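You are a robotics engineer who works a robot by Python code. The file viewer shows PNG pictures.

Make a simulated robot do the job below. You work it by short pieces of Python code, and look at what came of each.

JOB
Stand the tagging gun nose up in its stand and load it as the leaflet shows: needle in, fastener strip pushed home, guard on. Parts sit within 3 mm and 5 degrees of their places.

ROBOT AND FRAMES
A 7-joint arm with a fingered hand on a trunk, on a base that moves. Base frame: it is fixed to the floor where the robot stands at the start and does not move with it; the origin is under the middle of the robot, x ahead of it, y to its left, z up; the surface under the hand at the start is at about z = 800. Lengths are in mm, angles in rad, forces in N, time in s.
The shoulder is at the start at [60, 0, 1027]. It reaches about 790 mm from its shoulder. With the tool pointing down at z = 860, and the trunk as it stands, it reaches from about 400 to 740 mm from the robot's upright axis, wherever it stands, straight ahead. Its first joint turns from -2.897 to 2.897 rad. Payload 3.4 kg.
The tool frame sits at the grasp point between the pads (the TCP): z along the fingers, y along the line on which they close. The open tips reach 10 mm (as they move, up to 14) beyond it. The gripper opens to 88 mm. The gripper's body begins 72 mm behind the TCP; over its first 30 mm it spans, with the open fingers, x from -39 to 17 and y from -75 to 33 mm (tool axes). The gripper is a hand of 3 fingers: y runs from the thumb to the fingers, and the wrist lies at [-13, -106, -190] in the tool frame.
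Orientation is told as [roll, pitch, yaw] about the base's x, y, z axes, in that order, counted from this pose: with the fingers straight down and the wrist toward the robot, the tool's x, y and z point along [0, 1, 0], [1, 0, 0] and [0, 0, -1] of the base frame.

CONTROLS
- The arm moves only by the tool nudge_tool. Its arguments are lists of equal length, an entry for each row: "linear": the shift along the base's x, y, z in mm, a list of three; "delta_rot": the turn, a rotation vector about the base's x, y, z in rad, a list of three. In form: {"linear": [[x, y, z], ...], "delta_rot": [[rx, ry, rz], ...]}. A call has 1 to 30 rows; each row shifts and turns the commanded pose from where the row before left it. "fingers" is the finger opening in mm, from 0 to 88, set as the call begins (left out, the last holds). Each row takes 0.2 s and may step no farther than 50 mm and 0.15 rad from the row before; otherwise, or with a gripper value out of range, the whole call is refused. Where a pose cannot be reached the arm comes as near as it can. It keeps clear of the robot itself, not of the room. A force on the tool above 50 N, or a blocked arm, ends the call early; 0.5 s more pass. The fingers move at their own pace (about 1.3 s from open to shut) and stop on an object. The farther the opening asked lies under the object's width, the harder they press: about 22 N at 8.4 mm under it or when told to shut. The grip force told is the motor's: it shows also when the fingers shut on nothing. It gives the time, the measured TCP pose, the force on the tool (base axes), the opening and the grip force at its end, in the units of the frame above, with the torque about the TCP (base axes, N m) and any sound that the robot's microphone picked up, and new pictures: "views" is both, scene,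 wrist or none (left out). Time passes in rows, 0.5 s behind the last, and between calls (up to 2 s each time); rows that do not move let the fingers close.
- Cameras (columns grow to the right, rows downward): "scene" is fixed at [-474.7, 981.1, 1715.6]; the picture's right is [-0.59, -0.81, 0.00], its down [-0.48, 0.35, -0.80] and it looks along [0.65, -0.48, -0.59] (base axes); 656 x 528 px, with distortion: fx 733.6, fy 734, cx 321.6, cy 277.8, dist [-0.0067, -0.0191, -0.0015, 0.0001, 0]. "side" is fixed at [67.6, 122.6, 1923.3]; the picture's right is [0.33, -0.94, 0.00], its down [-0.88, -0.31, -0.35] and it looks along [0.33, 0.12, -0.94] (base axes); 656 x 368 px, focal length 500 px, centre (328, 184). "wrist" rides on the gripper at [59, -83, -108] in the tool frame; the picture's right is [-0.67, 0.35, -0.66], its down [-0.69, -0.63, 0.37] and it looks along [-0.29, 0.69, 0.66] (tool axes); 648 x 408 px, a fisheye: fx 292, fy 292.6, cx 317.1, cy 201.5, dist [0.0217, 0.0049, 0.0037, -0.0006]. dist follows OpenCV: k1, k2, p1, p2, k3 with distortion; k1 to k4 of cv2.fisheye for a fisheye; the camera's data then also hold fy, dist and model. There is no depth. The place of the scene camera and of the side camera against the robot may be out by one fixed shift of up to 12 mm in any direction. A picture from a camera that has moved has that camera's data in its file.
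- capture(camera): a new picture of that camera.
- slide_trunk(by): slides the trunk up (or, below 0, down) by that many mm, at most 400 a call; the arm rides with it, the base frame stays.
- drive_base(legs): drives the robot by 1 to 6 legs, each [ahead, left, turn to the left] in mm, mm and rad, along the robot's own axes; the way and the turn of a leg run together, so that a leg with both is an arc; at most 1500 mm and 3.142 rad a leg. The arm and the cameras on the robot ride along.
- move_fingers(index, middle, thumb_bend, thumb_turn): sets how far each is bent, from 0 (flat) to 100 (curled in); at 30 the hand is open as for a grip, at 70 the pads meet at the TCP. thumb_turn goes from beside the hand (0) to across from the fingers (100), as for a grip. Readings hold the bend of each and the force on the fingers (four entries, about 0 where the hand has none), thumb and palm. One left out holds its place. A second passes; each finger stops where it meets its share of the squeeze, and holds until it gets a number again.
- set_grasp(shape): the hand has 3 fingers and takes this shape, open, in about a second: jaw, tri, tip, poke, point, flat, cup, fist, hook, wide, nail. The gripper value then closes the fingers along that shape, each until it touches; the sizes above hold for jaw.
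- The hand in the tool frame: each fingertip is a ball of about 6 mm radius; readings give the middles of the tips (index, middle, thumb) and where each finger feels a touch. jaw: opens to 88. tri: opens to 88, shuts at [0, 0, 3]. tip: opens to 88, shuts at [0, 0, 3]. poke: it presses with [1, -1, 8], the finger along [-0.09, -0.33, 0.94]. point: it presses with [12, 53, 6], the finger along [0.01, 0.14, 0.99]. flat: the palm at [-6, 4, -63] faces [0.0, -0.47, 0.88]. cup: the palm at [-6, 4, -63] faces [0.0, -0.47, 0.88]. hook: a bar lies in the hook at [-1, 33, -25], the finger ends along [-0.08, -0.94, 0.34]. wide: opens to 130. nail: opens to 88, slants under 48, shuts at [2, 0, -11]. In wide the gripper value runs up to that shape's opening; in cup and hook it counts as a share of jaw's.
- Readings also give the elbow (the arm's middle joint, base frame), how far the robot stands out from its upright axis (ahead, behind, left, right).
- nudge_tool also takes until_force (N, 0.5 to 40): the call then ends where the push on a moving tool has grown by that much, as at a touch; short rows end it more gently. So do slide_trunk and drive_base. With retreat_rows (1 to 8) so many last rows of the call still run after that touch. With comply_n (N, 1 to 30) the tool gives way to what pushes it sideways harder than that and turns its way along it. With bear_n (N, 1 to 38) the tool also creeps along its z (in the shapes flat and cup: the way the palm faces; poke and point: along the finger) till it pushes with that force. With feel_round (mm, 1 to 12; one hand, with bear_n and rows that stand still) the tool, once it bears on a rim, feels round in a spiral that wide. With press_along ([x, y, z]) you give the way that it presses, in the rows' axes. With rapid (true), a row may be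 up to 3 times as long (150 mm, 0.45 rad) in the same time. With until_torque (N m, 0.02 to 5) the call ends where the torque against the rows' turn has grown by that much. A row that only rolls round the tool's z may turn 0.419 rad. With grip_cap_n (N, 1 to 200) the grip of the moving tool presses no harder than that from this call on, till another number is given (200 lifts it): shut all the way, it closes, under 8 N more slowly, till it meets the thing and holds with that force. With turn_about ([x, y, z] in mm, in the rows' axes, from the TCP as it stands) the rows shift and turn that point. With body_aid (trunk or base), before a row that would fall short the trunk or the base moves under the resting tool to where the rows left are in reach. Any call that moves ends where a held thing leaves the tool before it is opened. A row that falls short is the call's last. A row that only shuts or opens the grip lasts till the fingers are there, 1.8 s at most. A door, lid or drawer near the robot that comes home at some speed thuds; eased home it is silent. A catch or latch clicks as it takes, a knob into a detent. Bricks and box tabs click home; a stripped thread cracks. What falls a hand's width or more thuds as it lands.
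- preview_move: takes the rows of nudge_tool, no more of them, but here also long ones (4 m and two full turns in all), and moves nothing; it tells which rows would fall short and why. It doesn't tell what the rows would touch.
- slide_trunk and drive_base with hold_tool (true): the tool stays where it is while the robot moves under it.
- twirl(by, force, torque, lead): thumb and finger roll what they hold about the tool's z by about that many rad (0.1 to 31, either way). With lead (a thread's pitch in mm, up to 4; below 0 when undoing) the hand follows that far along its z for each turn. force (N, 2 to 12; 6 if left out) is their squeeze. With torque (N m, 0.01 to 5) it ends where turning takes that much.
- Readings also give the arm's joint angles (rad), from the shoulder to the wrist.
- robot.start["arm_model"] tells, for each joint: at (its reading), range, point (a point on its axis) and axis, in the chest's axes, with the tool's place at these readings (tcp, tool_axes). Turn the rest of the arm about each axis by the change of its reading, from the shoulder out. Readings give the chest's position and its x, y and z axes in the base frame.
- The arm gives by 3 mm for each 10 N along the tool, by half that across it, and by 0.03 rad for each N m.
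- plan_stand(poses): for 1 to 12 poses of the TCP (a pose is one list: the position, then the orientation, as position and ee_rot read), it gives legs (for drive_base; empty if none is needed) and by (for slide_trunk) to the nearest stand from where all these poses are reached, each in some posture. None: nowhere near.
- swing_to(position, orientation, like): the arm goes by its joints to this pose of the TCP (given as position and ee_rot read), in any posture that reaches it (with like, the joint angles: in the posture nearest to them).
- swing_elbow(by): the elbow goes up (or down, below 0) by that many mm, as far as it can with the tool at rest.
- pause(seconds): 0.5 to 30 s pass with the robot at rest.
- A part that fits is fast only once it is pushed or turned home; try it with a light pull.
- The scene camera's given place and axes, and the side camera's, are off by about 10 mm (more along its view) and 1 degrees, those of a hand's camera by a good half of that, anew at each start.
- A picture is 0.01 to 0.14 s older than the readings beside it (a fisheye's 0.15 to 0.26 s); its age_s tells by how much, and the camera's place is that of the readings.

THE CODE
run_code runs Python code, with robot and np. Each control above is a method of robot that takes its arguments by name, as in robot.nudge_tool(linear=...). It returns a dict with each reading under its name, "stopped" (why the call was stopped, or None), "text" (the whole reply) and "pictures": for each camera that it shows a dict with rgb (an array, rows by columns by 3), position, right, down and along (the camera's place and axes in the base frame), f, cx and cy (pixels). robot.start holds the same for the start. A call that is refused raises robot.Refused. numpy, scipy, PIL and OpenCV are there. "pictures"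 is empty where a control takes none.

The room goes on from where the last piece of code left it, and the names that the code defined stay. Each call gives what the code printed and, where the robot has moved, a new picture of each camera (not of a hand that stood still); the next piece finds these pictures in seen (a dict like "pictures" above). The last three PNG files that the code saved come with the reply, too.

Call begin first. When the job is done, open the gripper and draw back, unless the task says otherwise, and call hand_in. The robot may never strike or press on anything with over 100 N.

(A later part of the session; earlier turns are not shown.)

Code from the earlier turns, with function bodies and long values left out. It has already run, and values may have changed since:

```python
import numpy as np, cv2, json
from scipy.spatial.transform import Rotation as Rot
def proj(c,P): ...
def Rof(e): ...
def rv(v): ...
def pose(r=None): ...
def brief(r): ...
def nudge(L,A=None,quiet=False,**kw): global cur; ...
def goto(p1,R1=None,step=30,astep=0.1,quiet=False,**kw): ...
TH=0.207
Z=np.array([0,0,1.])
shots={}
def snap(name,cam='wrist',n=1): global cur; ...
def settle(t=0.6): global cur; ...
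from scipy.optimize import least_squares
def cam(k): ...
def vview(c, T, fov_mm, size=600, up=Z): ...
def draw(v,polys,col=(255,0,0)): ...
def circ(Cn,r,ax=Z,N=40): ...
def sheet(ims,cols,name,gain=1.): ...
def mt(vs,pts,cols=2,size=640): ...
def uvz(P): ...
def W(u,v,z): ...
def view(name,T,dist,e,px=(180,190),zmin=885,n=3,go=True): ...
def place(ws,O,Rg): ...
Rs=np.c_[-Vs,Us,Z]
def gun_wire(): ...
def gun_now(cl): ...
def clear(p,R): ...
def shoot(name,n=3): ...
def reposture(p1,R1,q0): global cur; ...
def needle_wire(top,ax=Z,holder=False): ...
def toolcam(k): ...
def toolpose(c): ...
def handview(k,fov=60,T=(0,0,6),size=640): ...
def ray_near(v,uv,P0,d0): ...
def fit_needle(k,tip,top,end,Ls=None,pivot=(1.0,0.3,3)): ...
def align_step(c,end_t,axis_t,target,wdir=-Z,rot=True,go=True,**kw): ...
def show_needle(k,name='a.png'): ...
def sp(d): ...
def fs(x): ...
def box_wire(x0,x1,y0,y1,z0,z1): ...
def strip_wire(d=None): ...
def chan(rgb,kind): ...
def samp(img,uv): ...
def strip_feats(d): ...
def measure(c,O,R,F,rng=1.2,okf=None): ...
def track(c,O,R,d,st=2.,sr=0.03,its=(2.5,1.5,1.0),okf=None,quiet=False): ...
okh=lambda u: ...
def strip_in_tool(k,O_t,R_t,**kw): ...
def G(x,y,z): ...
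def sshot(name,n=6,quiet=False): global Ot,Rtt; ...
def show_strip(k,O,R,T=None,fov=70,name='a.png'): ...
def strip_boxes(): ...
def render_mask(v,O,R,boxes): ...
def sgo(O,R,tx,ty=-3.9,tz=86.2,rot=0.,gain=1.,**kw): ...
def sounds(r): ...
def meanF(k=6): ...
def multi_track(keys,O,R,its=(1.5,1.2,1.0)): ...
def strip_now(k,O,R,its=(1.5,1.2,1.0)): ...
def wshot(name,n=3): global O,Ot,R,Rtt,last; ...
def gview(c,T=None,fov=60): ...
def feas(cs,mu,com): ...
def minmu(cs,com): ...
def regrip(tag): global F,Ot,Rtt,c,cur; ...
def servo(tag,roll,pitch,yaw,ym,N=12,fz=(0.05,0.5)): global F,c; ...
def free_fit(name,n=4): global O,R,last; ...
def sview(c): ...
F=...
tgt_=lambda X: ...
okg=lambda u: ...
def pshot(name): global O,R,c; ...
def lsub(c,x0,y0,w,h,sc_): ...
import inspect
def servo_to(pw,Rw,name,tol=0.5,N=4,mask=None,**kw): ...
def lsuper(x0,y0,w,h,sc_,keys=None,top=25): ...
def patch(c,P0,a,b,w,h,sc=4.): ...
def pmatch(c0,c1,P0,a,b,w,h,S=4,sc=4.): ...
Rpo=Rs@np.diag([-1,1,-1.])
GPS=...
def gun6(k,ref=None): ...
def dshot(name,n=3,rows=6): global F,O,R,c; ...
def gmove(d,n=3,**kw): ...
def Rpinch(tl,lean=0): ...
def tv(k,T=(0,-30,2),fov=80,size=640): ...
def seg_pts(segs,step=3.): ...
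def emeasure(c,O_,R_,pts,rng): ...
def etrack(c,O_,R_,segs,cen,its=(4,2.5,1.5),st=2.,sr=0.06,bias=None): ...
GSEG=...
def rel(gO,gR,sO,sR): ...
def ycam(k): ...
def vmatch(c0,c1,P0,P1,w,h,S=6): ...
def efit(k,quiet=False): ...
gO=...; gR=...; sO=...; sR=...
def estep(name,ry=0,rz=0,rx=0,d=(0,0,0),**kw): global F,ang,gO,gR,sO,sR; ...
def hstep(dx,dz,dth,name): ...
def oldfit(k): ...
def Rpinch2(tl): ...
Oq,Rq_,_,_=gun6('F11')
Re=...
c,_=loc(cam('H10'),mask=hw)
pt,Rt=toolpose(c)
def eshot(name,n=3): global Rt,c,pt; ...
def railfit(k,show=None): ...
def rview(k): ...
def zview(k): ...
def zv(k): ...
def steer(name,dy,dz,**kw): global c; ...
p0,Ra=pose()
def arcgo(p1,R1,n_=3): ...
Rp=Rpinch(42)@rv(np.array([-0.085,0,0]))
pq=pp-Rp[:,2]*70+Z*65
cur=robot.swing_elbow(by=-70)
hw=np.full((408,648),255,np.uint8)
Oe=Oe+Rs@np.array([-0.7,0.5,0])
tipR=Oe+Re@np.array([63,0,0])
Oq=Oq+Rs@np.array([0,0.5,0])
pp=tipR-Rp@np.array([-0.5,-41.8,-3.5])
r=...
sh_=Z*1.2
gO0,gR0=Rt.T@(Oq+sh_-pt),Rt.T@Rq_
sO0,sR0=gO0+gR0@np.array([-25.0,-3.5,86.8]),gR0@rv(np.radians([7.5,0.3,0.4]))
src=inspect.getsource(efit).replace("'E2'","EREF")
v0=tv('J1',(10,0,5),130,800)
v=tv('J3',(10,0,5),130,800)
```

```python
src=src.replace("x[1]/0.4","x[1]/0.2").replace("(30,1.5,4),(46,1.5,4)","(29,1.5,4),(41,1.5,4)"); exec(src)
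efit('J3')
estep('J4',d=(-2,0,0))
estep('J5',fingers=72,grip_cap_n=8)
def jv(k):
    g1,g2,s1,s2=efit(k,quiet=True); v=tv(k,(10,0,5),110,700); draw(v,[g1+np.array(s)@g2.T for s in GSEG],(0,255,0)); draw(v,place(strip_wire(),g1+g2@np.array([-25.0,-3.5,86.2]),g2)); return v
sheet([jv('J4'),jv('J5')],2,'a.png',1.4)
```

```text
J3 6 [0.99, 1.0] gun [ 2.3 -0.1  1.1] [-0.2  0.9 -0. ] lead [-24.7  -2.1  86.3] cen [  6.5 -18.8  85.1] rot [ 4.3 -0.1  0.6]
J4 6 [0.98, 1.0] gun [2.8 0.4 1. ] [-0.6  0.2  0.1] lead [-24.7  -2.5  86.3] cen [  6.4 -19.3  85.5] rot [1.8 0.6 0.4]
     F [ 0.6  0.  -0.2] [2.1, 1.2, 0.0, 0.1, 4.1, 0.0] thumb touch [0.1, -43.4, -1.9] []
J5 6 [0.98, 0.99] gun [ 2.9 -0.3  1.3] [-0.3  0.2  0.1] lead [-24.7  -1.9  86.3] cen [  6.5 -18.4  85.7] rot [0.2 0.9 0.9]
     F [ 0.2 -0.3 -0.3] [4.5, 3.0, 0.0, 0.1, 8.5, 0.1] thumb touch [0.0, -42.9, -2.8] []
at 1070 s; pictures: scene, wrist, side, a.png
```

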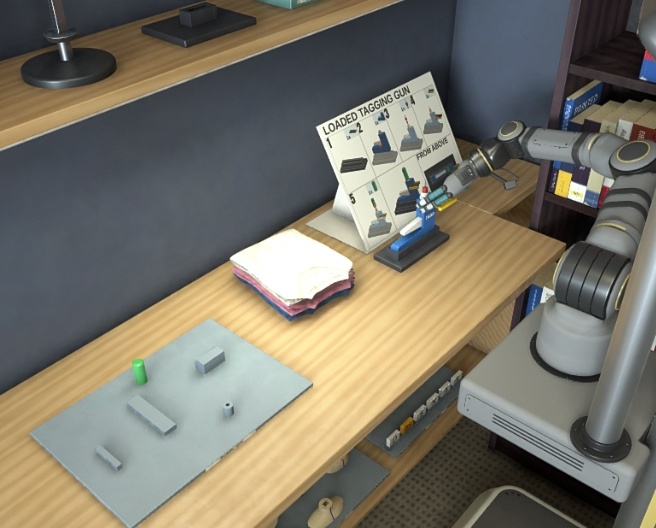

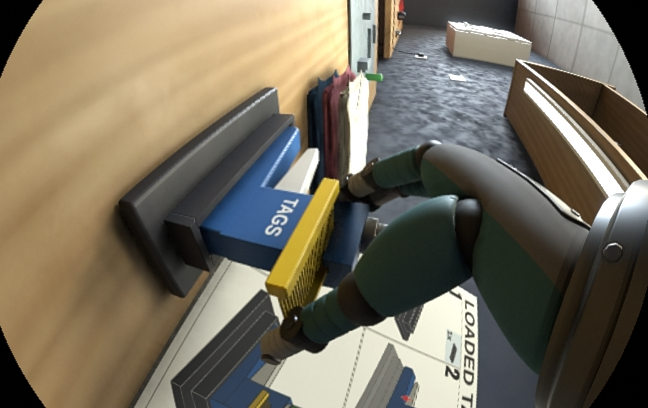

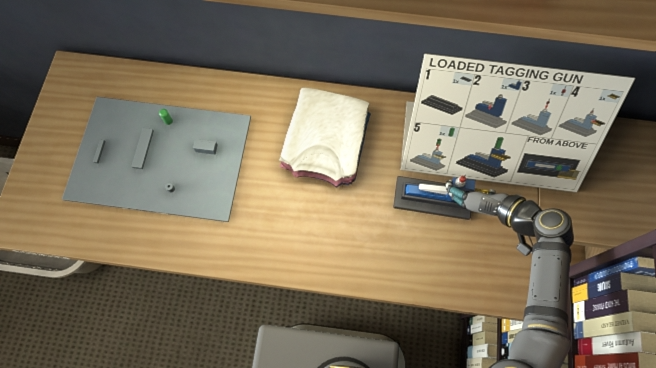

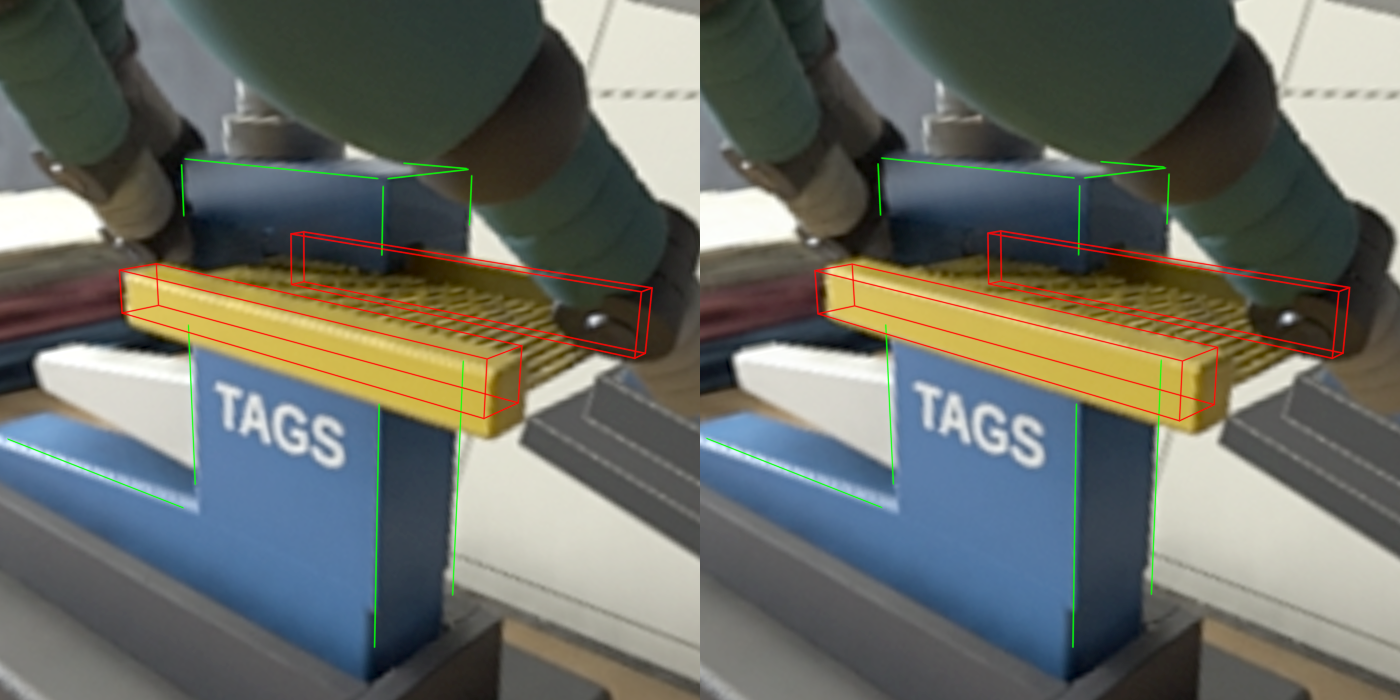

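```python
GP2=[((-23,-11,61.5),28,7),((-133,-8,27),12,12),((-108,-4,55),14,14),((-47,-11,38),12,14),((0,-11,30),12,20),((-42,-3,105),9,7),((-4,-11,55),10,10)]
for k in ('J2','J3','J4','J5'): efit(k)
def okthumb():
    t=cur.get('touch'); return bool(t) and t[-1] is not None and t[-1][2]<2.5 and np.linalg.norm(F)<5
estep('J6',ry=-0.8,rz=-0.5)
if okthumb(): estep('J7',fingers=70,grip_cap_n=13)
sheet([jv('J6'),jv('J7')],2,'a.png',1.4)
```

```text
J2 7 [1.0, 1.0] gun [ 0.  -0.1  0. ] [ 0.1 -0.   0. ] lead [-24.9  -3.4  86.7] cen [  6.2 -20.1  84.4] rot [7.  0.3 0.4]
J3 6 [0.99, 1.0] gun [1.3 1.9 0.5] [-1.3  0.9  0.5] lead [-25.   -3.5  86.6] cen [  6.2 -20.1  84.9] rot [5.5 0.3 0.6]
J4 6 [0.98, 1.0] gun [2.2 1.4 0.8] [-1.1  0.   0.3] lead [-24.8  -3.2  86.4] cen [  6.4 -19.8  85.2] rot [2.5 0.9 0.6]
J5 6 [0.98, 0.99] gun [2.3 1.2 1. ] [-1.2  0.2  0.4] lead [-24.8  -3.1  86.5] cen [  6.5 -19.7  85.5] rot [1.3 1.1 0.8]
J6 6 [0.99, 1.0] gun [1.4 1.9 0.1] [-0.7  1.3  1.2] lead [-24.9  -3.4  86.7] cen [  6.3 -20.1  85.7] rot [ 4.  -0.4  0.4]
     F [ 0.1 -0.3 -1.2] [4.4, 3.1, 0.1, 0.0, 7.9, 0.0] thumb touch [-0.5, -43.3, -1.5] []
J7 5 [0.99, 0.99] gun [2.7 1.1 0.9] [-1.   1.   0.8] lead [-24.7  -3.   86.1] cen [  6.4 -19.7  85.3] rot [ 3.6 -0.6  0.6]
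     F [-0.  -0.1 -1.1] [6.8, 5.4, 0.0, 0.0, 12.3, 0.0] thumb touch [-0.2, -42.8, 0.1] []
at 1080 s; pictures: scene, wrist, side, a.png
```

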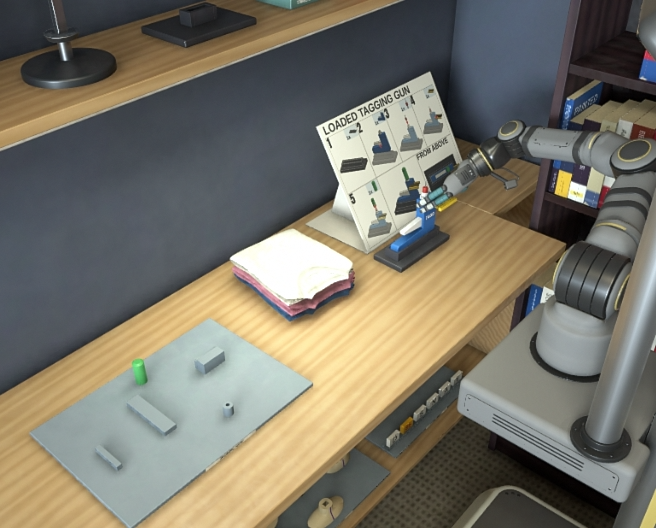

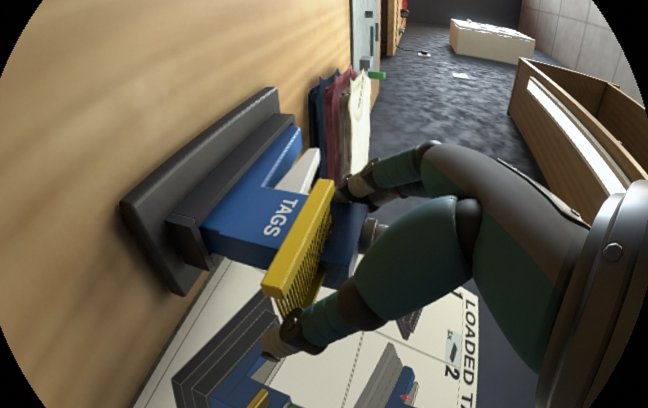

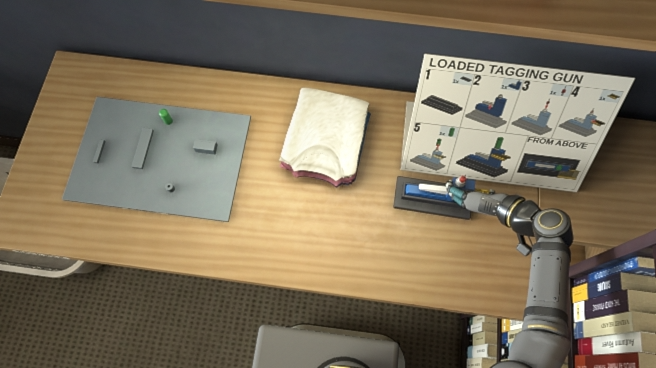

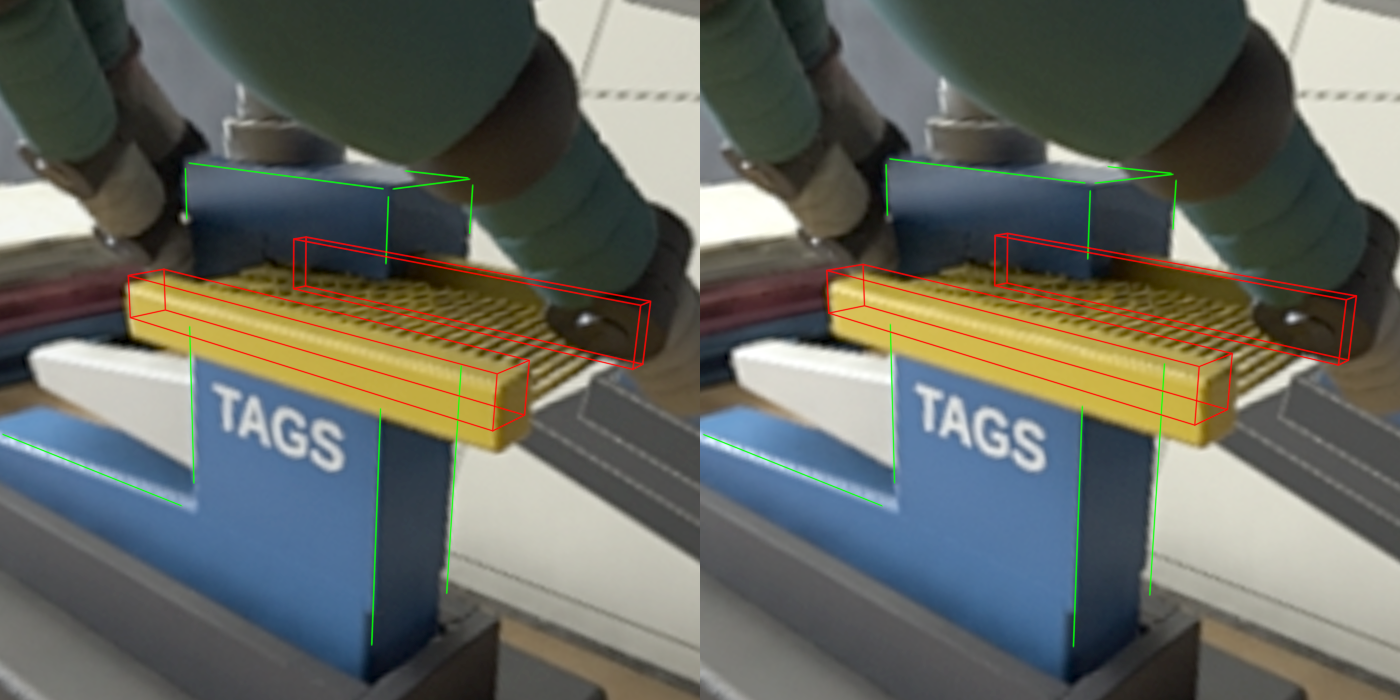

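```python
estep('J8',rz=0.6,ry=0.2)
if okthumb():
    estep('J9',fingers=68,grip_cap_n=21)
    estep('J10',fingers=72,grip_cap_n=4)
r=nudge([[0,0,0]]*6,fingers=100,quiet=True); print(sounds(r)); estep('J11')
sheet([jv(k) for k in ('J8','J9','J10','J11') if k in shots],2,'a.png',1.4)
```

```text
J8 5 [0.99, 0.99] gun [2.6 1.3 1.3] [-0.6  1.2  0.6] lead [-24.7  -3.   86. ] cen [  6.5 -19.6  85.4] rot [ 3.  -0.6  0.8]
     F [ 0.  -0.1 -0.1] [6.1, 5.4, 0.1, 0.1, 11.6, 0.0] thumb touch [0.7, -43.3, -0.1] []
J9 5 [0.99, 0.99] gun [2.6 1.5 1.2] [-0.7  1.3  0.8] lead [-24.8  -3.2  86.1] cen [  6.6 -19.5  85.7] rot [ 2.4 -0.4  1.2]
     F [-0.6 -0.6  0.1] [12.4, 8.3, 0.0, 0.1, 20.5, 0.0] thumb touch [0.6, -44.6, -0.2] []
J10 5 [0.99, 0.99] gun [2.5 1.8 0.8] [-0.3  1.3  0.7] lead [-24.8  -3.2  86.2] cen [  6.6 -19.4  85.6] rot [ 2.6 -0.3  1.5]
     F [-0.7 -0.2  0.1] [2.6, 2.5, 0.0, 0.0, 4.8, 0.0] thumb touch [-0.4, -42.9, -1.2] []
[]
J11 7 [0.99, 1.0] gun [ 0.8  1.4 -0.2] [0.  0.8 0.6] lead [-25.1  -3.6  86.7] cen [  6.  -20.3  84.5] rot [7.1 0.1 0.4]
     F [ 0.1 -0.1  0. ] [0.0, 0.0, 0.0, 0.0, 0.0, 0.0] thumb touch 0 []
at 1101 s; pictures: scene, wrist, side, a.png
```

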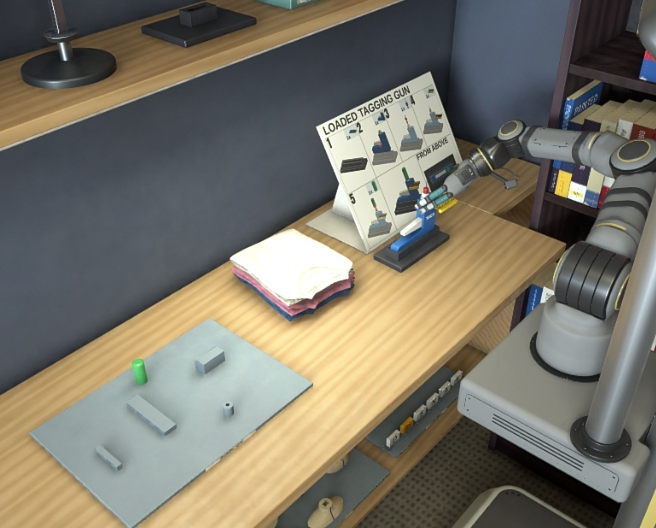

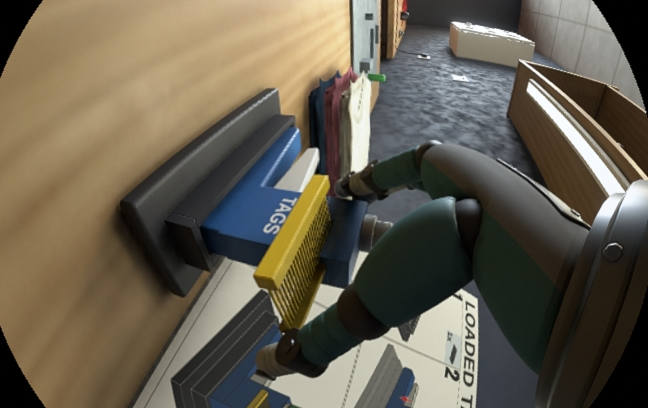

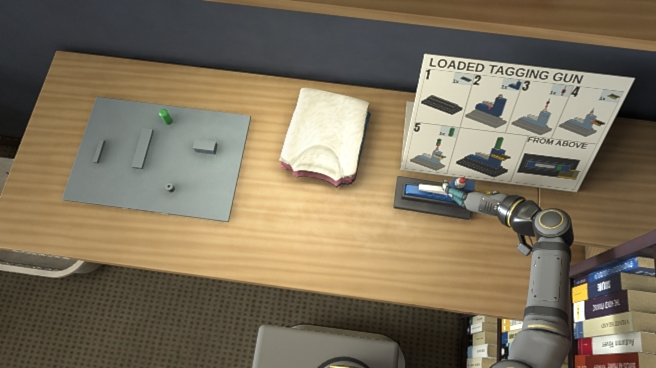

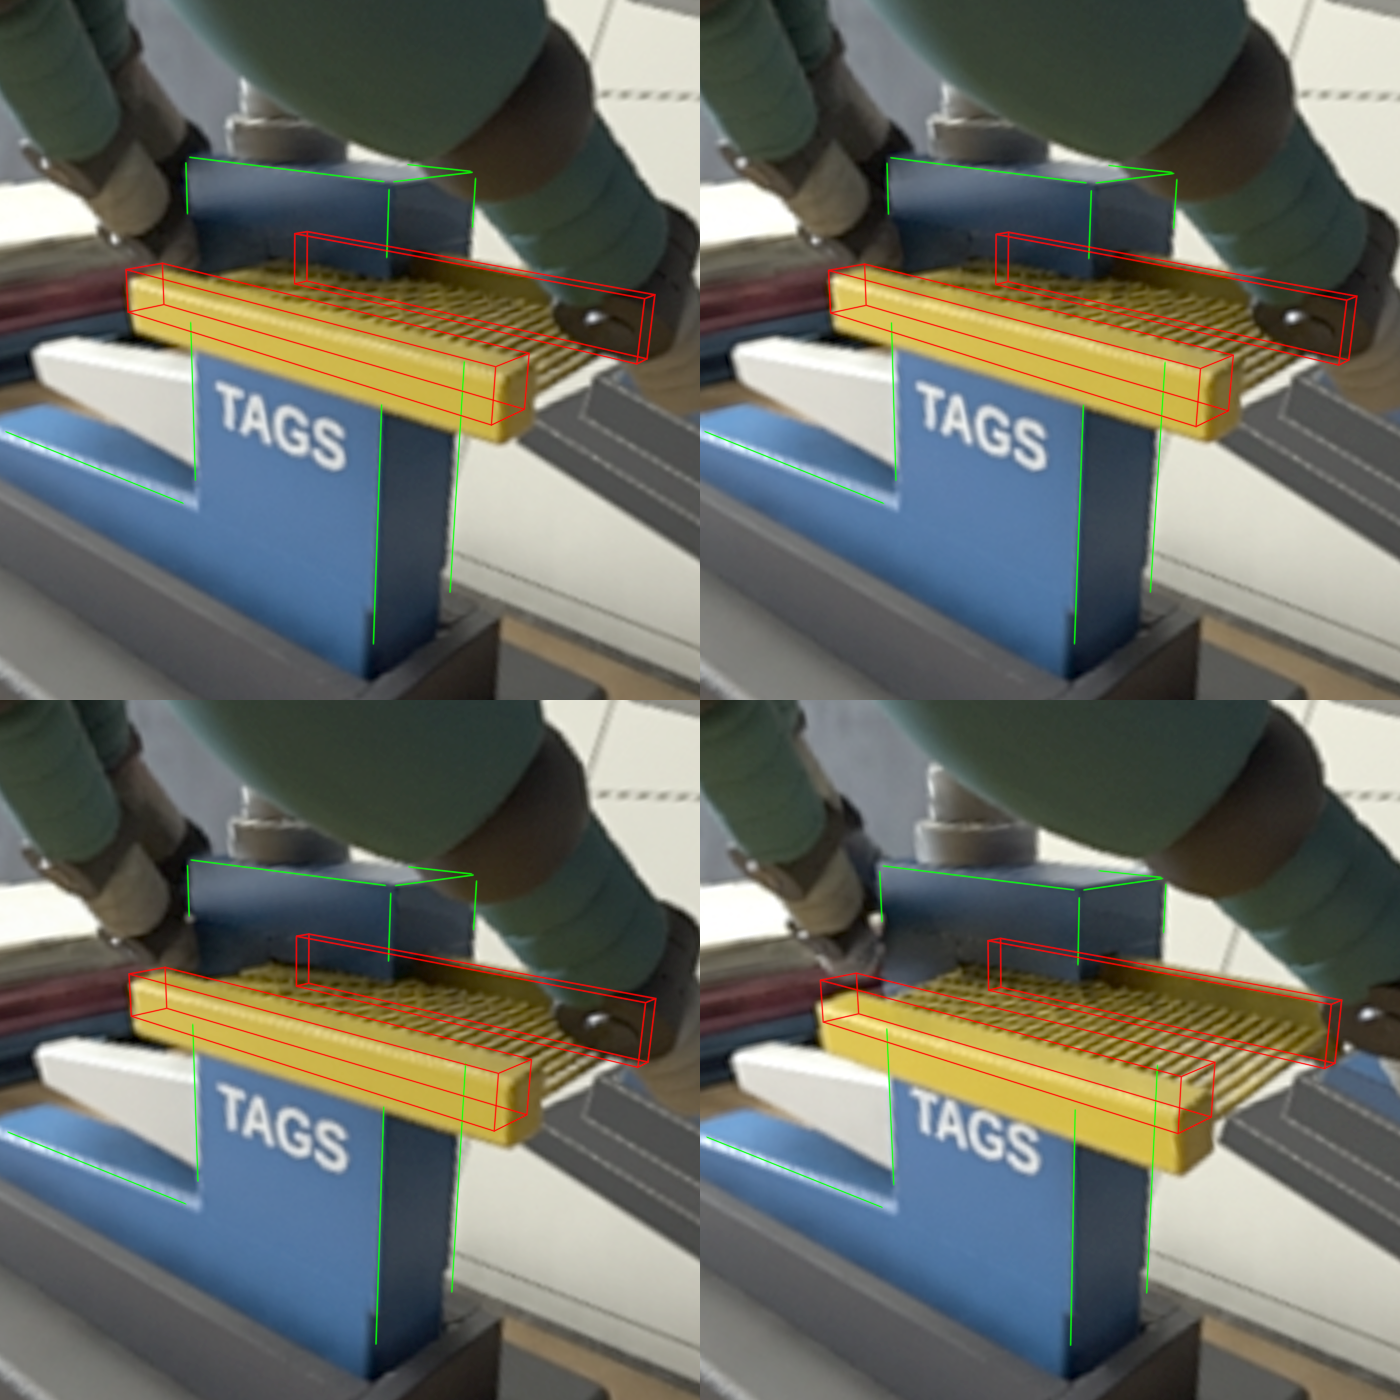

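```python
nudge([[0,0,0]]*3,fingers=106,grip_cap_n=200,quiet=True)
r=nudge([list(-Rp[:,2]*3)]*23,until_force=2.5); assert not r['stopped']
r=goto(pq,Rp,step=15,quiet=True,until_force=4); assert not r['stopped']
cur=robot.swing_elbow(by=70); print(cur['joint angles'],uvz(np.array(cur['elbow'])),cur['stands out'])
arcgo(G(30,-30,225),Rpo,3)
cur=robot.set_grasp(shape='tri'); nudge([[0,0,0]]*3,fingers=40,quiet=True)
goto(G(60,-8,170),Rpo,step=20,quiet=True); goto(G(60,-8,100),Rpo,step=15,quiet=True,until_force=3); settle()
GPS_bak=GPS; dshot('K20')
goto(G(60,-8,200),Rpo,step=20,quiet=True)
goto(W(440,60,1020),Rof([0,0,TH]),step=30); print(cur['joint angles'],uvz(np.array(cur['elbow'])))
```

```text
t 1111.7 p [479.2, -61.2, 950.6] e [-0.733, -0.053, 1.803] F [-0.1, 0.7, 0.2] M [0.01, -0.01, -0.01] w 101.0 g 0.0 stop None
[1.421, 0.581, 0.738, 1.48, 0.62, 1.353, -2.765] [  98.84  -90.85 1227.5 ] [473.0, 257.0, 278.0, 406.0]
None [1.412, 0.407, 0.677, 1.625, 0.775, 1.105, -2.307] [  93.68  -56.05 1255.  ] [511.0, 257.0, 278.0, 372.0]
None [1.279, 0.298, 0.565, 1.646, 0.712, 0.888, -1.679] [  96.34  -27.79 1263.8 ] [540.0, 257.0, 278.0, 342.0]
None [1.021, 0.293, 0.384, 1.529, 0.351, 0.841, -0.815] [ 115.05  -15.58 1266.5 ] [551.0, 257.0, 278.0, 321.0]
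K20 F [ 0.  -0.1  0. ] gun [-0.5  0.2] [-0.3  0.2 -0.1] 7 | lead [-25.   -3.6  87. ] cen [  6.1 -20.2  84.7] rot [7.5 0.2 0.5] | tip [57.9 -5.3 96.4] []
t 1136.9 p [418.3, 149.7, 1023.0] e [0.002, -0.008, 0.204] F [-0.4, -0.4, 1.0] M [-0.01, -0.01, -0.02] w 39.9 g 0.0 stop None
[0.803, -0.269, 0.642, 2.135, 0.41, 0.6, -0.379] [  34.83  112.34 1284.9 ]
at 1137 s; pictures: scene, wrist, side
```

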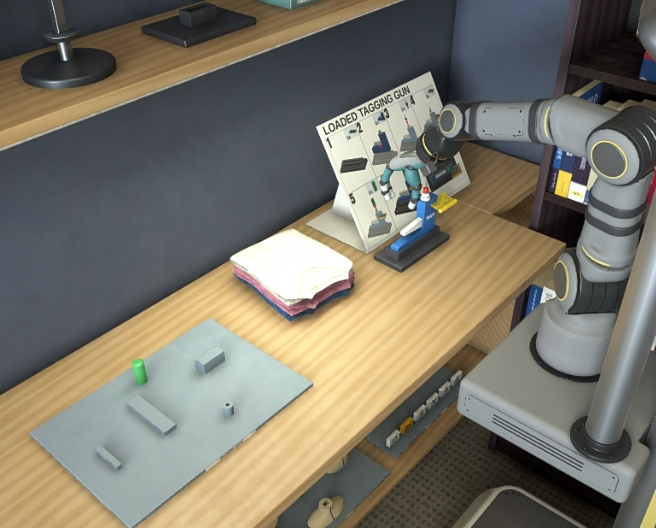

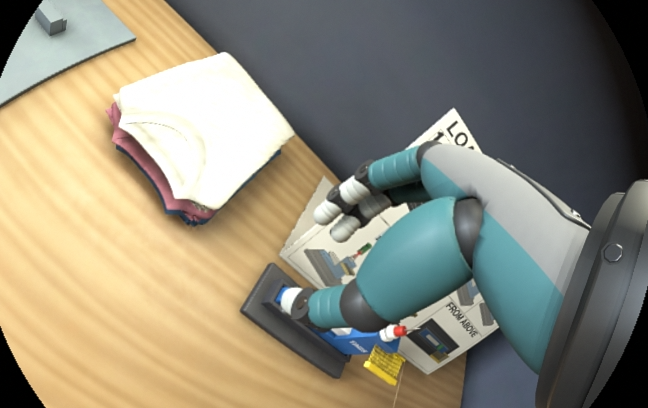

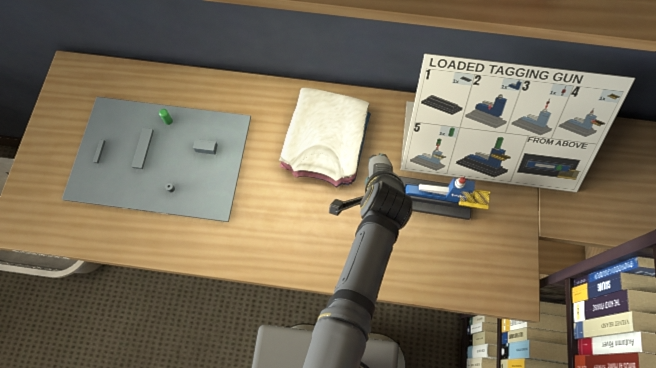

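```python
cur=robot.drive_base(legs=[[0,330,0]]); brief(cur); print(cur['robot x, y, heading'],uvz(np.r_[cur['robot x, y, heading'][:2],0]))
assert not cur['stopped']
Tg=W(613,576,830)
vs=[]
for nm,dist,yaw,px in (('GA',210,0.15,(200,190)),('GB',200,0.75,(200,190)),('GC',200,-0.35,(200,190))):
    c=view(nm,Tg,dist,[0,0,TH+yaw],px=px,zmin=885)
    if c is not None: vs.append(vview(cam(nm),Tg,80,640)); print(cur['joint angles'])
sheet(vs,2,'a.png',1.1)
```

```text
t 1139.1 p [347.3, 469.1, 1021.6] e [0.003, -0.006, 0.204] F [0.2, -0.7, -0.5] M [0.01, -0.01, -0.01] w 39.9 g 0.1 stop None
[-91.5, 381.2, 0.214] [-11.2  391.87   0.  ]
GA dist 210 [595.57 509.15 900.55] every row is in reach
[0.239, 0.648, 0.574, 1.552, -0.791, 0.466, 0.599]
GB dist 205 [638.21 512.87 896.3 ] every row is in reach
[0.415, 1.122, 1.025, 1.035, -0.634, 0.792, -0.438]
GC dist 205 [568.18 524.9  896.3 ] every row is in reach
[-0.113, 0.581, 0.298, 1.59, -0.965, 0.688, 1.361]
at 1148 s; pictures: scene, wrist, side, a.png
```

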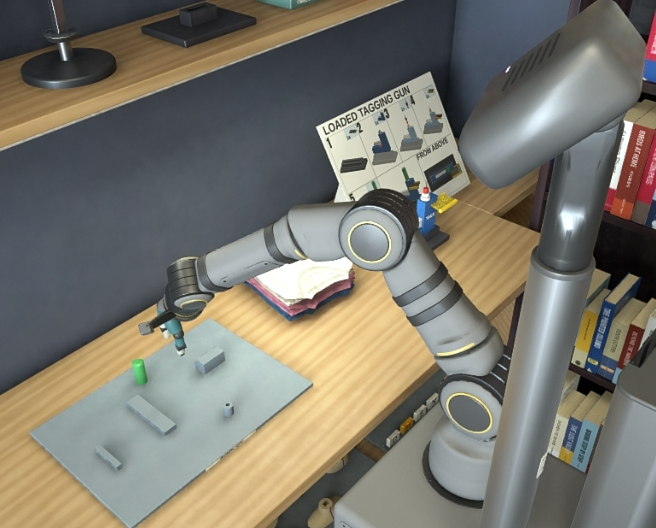

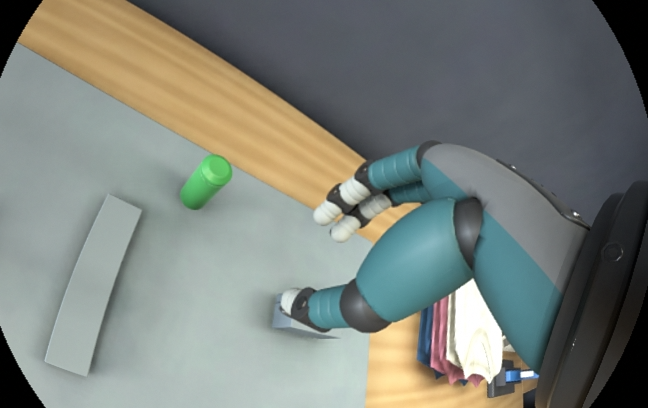

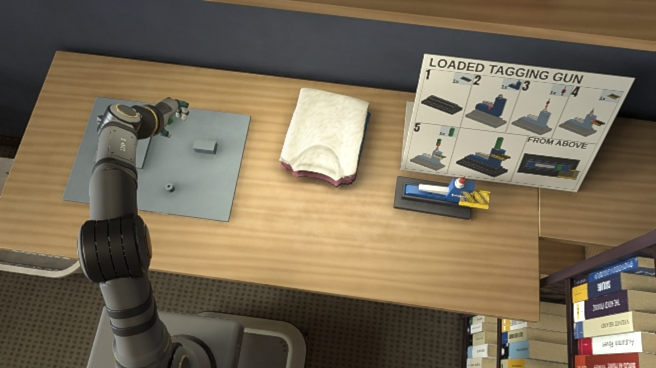

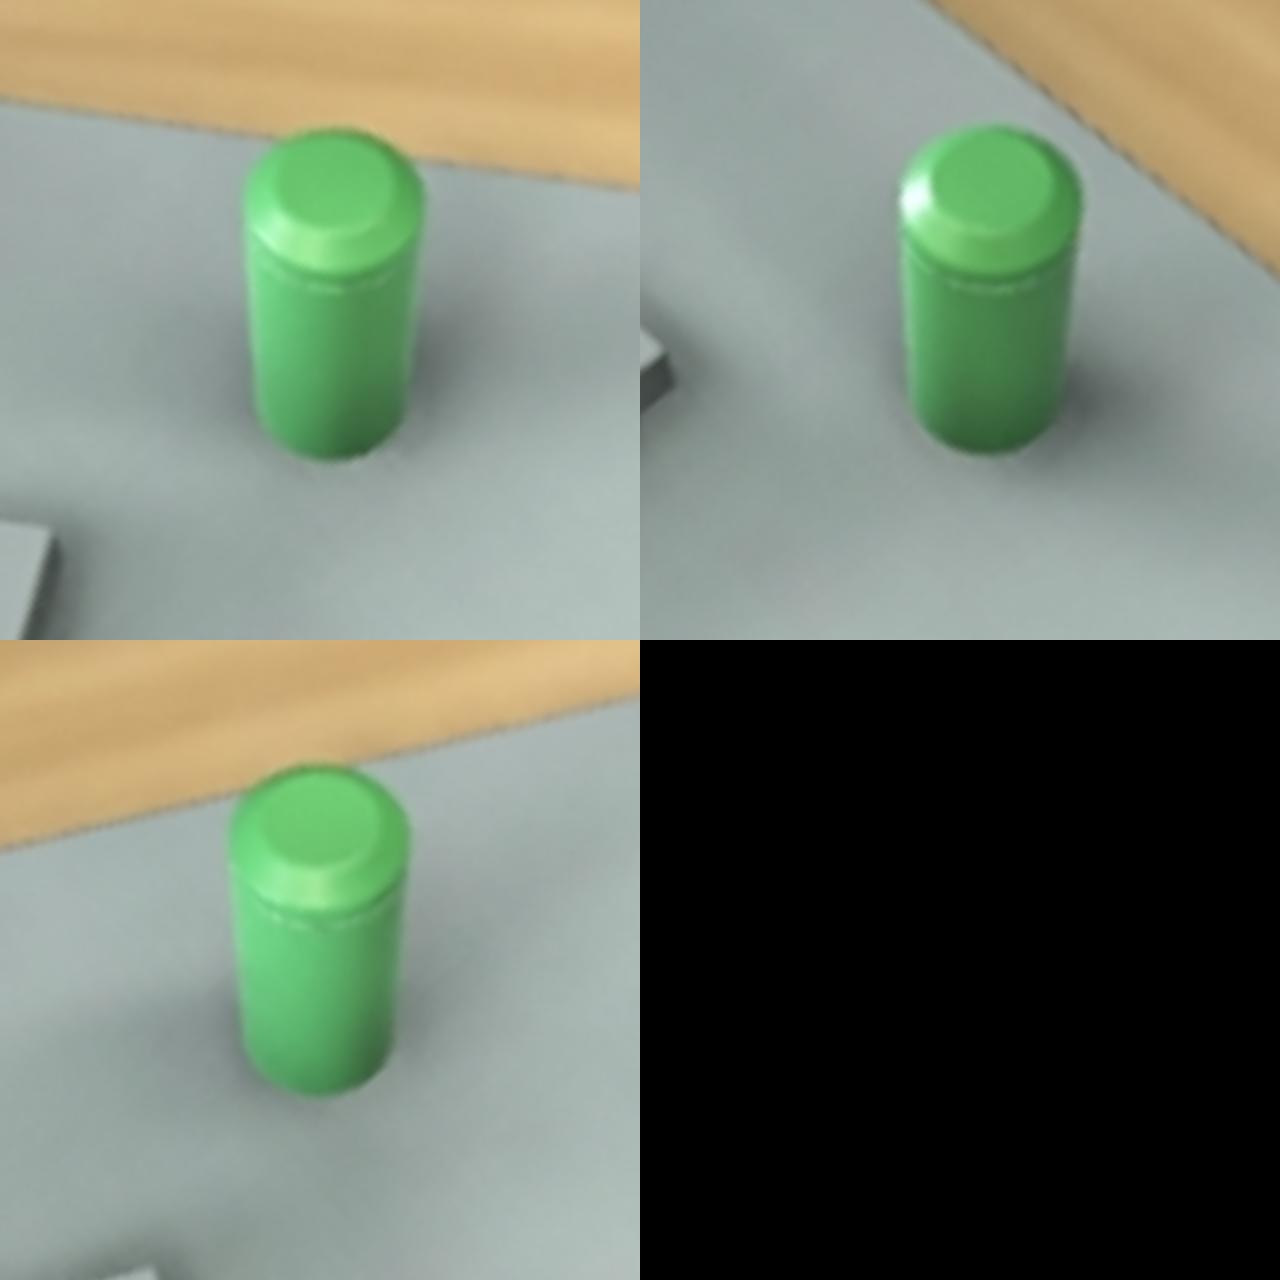

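```python
def greenmap(c):
    im=c['rgb'].astype(float); return (im[...,1]-np.maximum(im[...,0],im[...,2]))
def gboundary(c,T,fov=80,thr=None):
    v=vview(c,T,fov,480); g=cv2.GaussianBlur(greenmap(v),(0,0),1.5)
    m=(g>(thr or 20)).astype(np.uint8); nl_,lab,st_,ce=cv2.connectedComponentsWithStats(m); i=1+np.argmax(st_[1:,4]); m=(lab==i).astype(np.uint8)
    cn=max(cv2.findContours(m,cv2.RETR_EXTERNAL,cv2.CHAIN_APPROX_NONE)[0],key=len)[:,0,:].astype(float)
    return v,cn[::4]
def guard_wire(B,a,d):
    r,h1,h2,r2=d; return [circ(B,r,a),circ(B+a*h1,r,a),circ(B+a*h2,r2,a)]
def sil_res(v,cn,B,a,d):
    P=np.vstack([circ(B,d[0],a,120),circ(B+a*d[1],d[0],a,120),circ(B+a*d[2],d[3],a,120)]); uv=proj(v,P)
    from scipy.spatial import ConvexHull
    eq=ConvexHull(uv).equations; return (cn@eq[:,:2].T+eq[:,2]).max(1)
GB_=[gboundary(cam(k),Tg) for k in ('GA','GB','GC')]
def f(x):
    return np.r_[np.concatenate([sil_res(v,cn,x[:3]+x[7+3*i:10+3*i],Z,x[3:7]) for i,(v,cn) in enumerate(GB_)])/3,x[7:]/0.3,(x[6]-6.7)/0.3,(x[5]-x[4]-3)/0.5]
so=least_squares(f,np.r_[W(613,575,804),10,45,48,6.7,np.zeros(9)],loss='soft_l1'); Bg=so.x[:3]; DG=so.x[3:7]; print(uvz(Bg),DG,so.x[7:],np.median(np.abs(so.fun)))
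print(mt(vs,[(335,184),(993,180),(321,822)]),uvz(mt(vs,[(335,184),(993,180),(321,822)])[0]))
sheet([draw(v,guard_wire(Bg+so.x[7+3*i:10+3*i],Z,DG)) for i,(v,cn) in enumerate(GB_)],3,'a.png')
```

```text
[615.58 575.53 808.58] [10.69 43.78 46.78  6.7 ] [-0.19 -0.57 -0.22  1.72  0.63  0.08 -0.15 -0.01  0.11] 0.24782370989332017
(array([485.26, 689.54, 854.5 ]), [6.58, 12.49, 5.84]) [616.62 575.09 854.5 ]
at 1148 s; pictures: a.png
```

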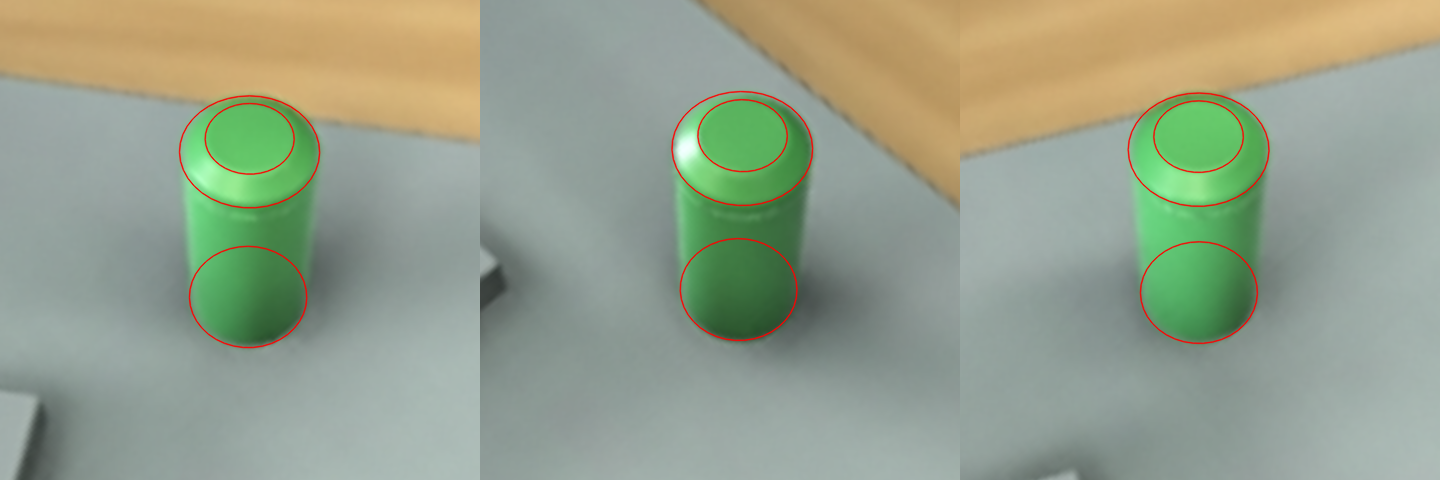

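```python
DGn=np.array([10.55,45.0,48.0,6.7])
def guard_fit(c,B,a,d=None,T=None,fov=80,free_axis=False,zprior=None,occl=False,sa=0.05):
    d=DGn if d is None else d
    v,cn=gboundary(c,B+a*24 if T is None else T,fov)
    e1=np.cross(a,[1,0.1,0.05]); e1/=np.linalg.norm(e1); e2=np.cross(a,e1)
    def ax(x): q=a+x[3]*e1+x[4]*e2; return q/np.linalg.norm(q)
    def f(x):
        r_=sil_res(v,cn,B+x[:3],ax(x),d)/2
        return np.r_[r_,x[:3]/4,x[3:]/(sa if free_axis else 1e-4),[] if zprior is None else [((B+x[:3])[2]-zprior[0])/zprior[1]]]
    so=least_squares(f,np.zeros(5),loss='cauchy',x_scale='jac'); B2=B+so.x[:3]; a2=ax(so.x)
    return B2,a2,draw(v,guard_wire(B2,a2,d))
for k in ('GA','GB','GC'): print(k,uvz(guard_fit(cam(k),Bg,Z)[0]),uvz(guard_fit(cam(k),Bg,Z,zprior=(804.5,0.05))[0]))
Rg_=Rof([0,0,TH+0.1]); nudge([[0,0,0]]*2,fingers=46,quiet=True)
goto(W(617,574.5,900),Rg_,step=15,quiet=True)
goto(W(617,574.5,872),Rg_,step=8,until_force=2.5); settle(); snap('GD',n=4)
Bq,_,v=guard_fit(cam('GD'),Bg,Z); print(uvz(Bq),uvz(guard_fit(cam('GD'),Bg,Z,zprior=(804.5,0.05))[0]),uvz(toolpose(cam('GD'))[0])); sheet([v],1,'a.png')
```

```text
GA [615.51 575.12 807.1 ] [615.62 575.14 806.94]
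GB [617.61 576.13 807.29] [617.64 576.15 807.24]
GC [615.15 575.68 808.45] [615.2  575.67 808.35]
t 1152.6 p [486.0, 689.2, 873.1] e [0.0, -0.003, 0.308] F [-0.1, -0.8, 0.3] M [0.0, 0.02, -0.04] w 44.4 g 0.1 stop None
[615.32 575.34 809.63] [615.34 575.33 809.59] [616.08 574.12 874.35]
at 1153 s; pictures: scene, wrist, side, a.png
```

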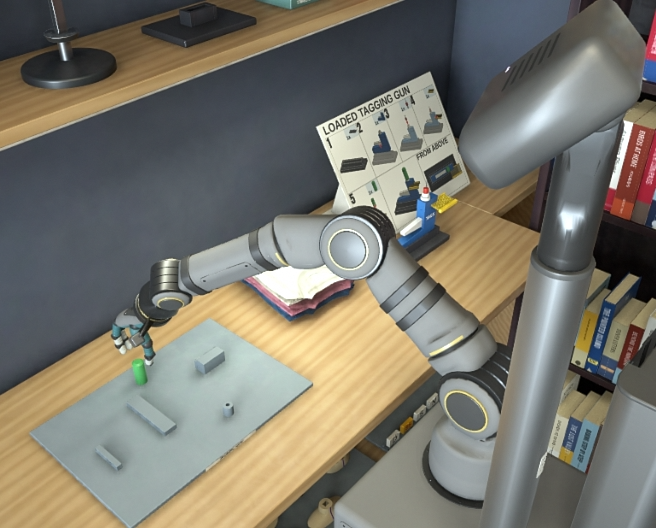

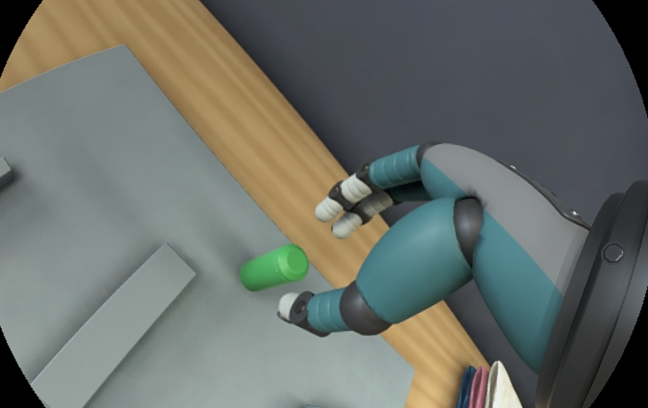

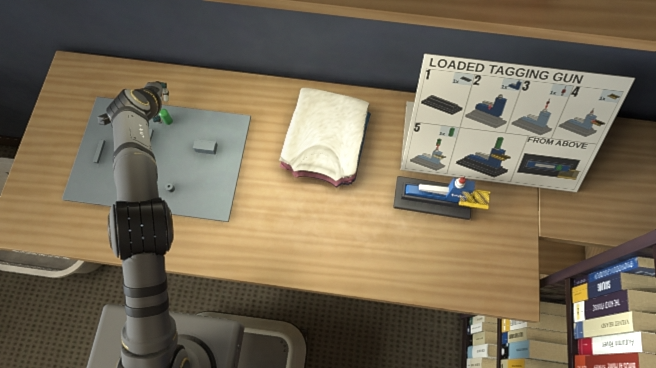

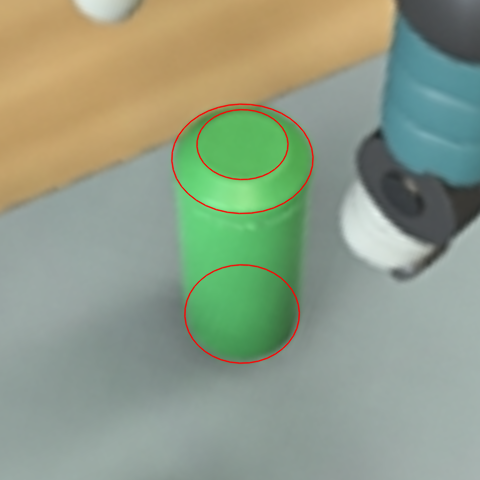

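```python
DGn=np.array([10.8,45.3,48.3,6.7])
goto(W(616.5,574.3,843),Rg_,step=5,until_force=2.5); settle(); snap('GE',n=4)
Bt,at,v=guard_fit(toolcam('GE'),np.array([0,0,38.]),np.array([0,0,-1.]),T=np.array([0,0,14.])) if False else (None,None,None)
c=cam('GE'); Bq,_,v=guard_fit(c,W(616.3,575,805),Z); pt,Rt=toolpose(c); print('guard base in tool',Rt.T@(Bq-pt),uvz(Bq)); sheet([v],1,'a.png')
```

```text
t 1155.7 p [486.6, 688.0, 842.4] e [0.003, 0.002, 0.307] F [-0.5, 0.5, 0.0] M [0.04, 0.02, 0.02] w 44.4 g 0.1 stop None
guard base in tool [ 1.35  0.38 37.04] [617.48 574.94 804.75]
at 1156 s; pictures: scene, wrist, side, a.png
```

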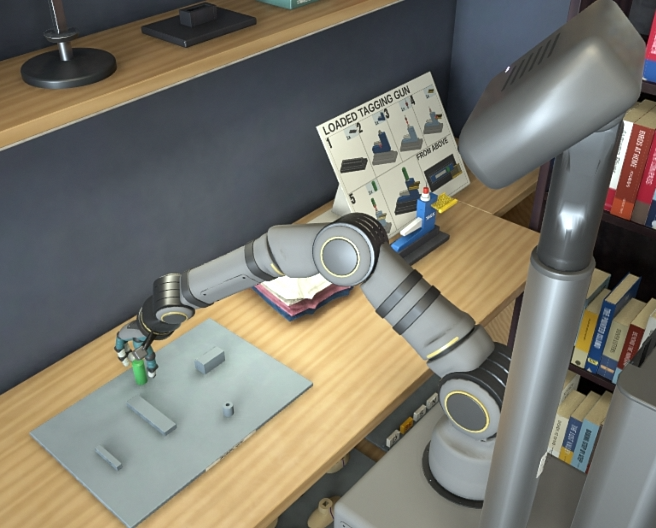

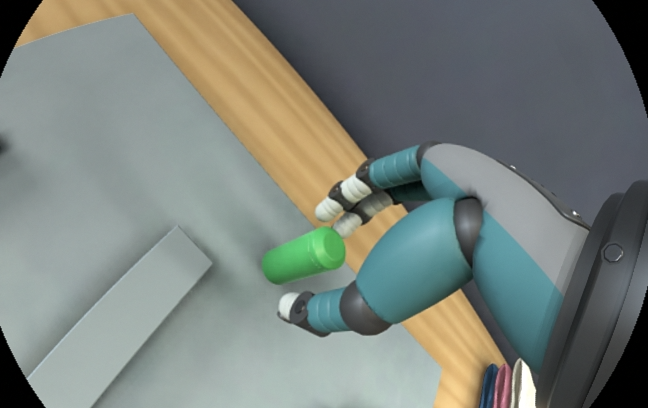

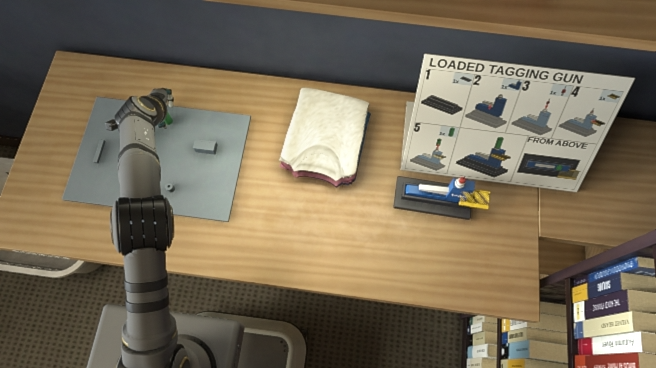

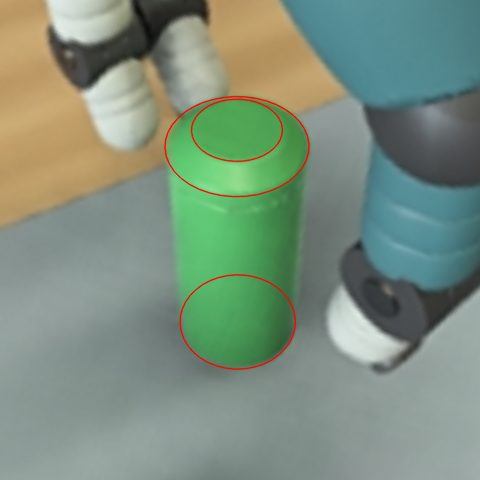

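```python
nudge([[0,0,0]]*4,fingers=30,grip_cap_n=7,quiet=True); snap('GF',n=2)
r=nudge([[0,0,0]]*8,fingers=0,grip_cap_n=7); print(r['fingertips'],r['finger forces'],r.get('touch'),r['mean force']); snap('GG',n=3)
r=nudge([[0,0,4]]*5+[[0,0,10]]*5); print(r['finger forces'],sounds(r)); settle(); snap('GH',n=4)
Tt=np.array([1.3,0.4,14.])
sheet([handview(k,80,Tt,520) for k in ('GE','GG','GH')],3,'a.png')
```

```text
t 1160.2 p [486.7, 687.9, 842.5] e [0.003, 0.002, 0.307] F [-0.8, -0.4, 0.3] M [0.0, -0.04, 0.0] w 11.4 g 4.9 stop None
[[7.7, 12.0, 3.9], [-7.3, 5.9, 1.8], [-0.2, -16.3, 1.9]] [3.2, 0.8, 0.0, 0.0, 3.9, 0.0] [[6.1, 8.3, 4.1], [-3.4, 3.5, 2.0], [1.1, -11.1, 1.8]] [0.07, 0.07, 0.11]
t 1162.7 p [486.3, 688.7, 913.1] e [0.003, 0.002, 0.307] F [0.4, -0.5, 0.1] M [0.01, 0.0, -0.02] w 13.3 g 4.9 stop None
[3.6, 0.7, 0.0, 0.1, 4.2, 0.1] []
at 1163 s; pictures: scene, wrist, side, a.png
```

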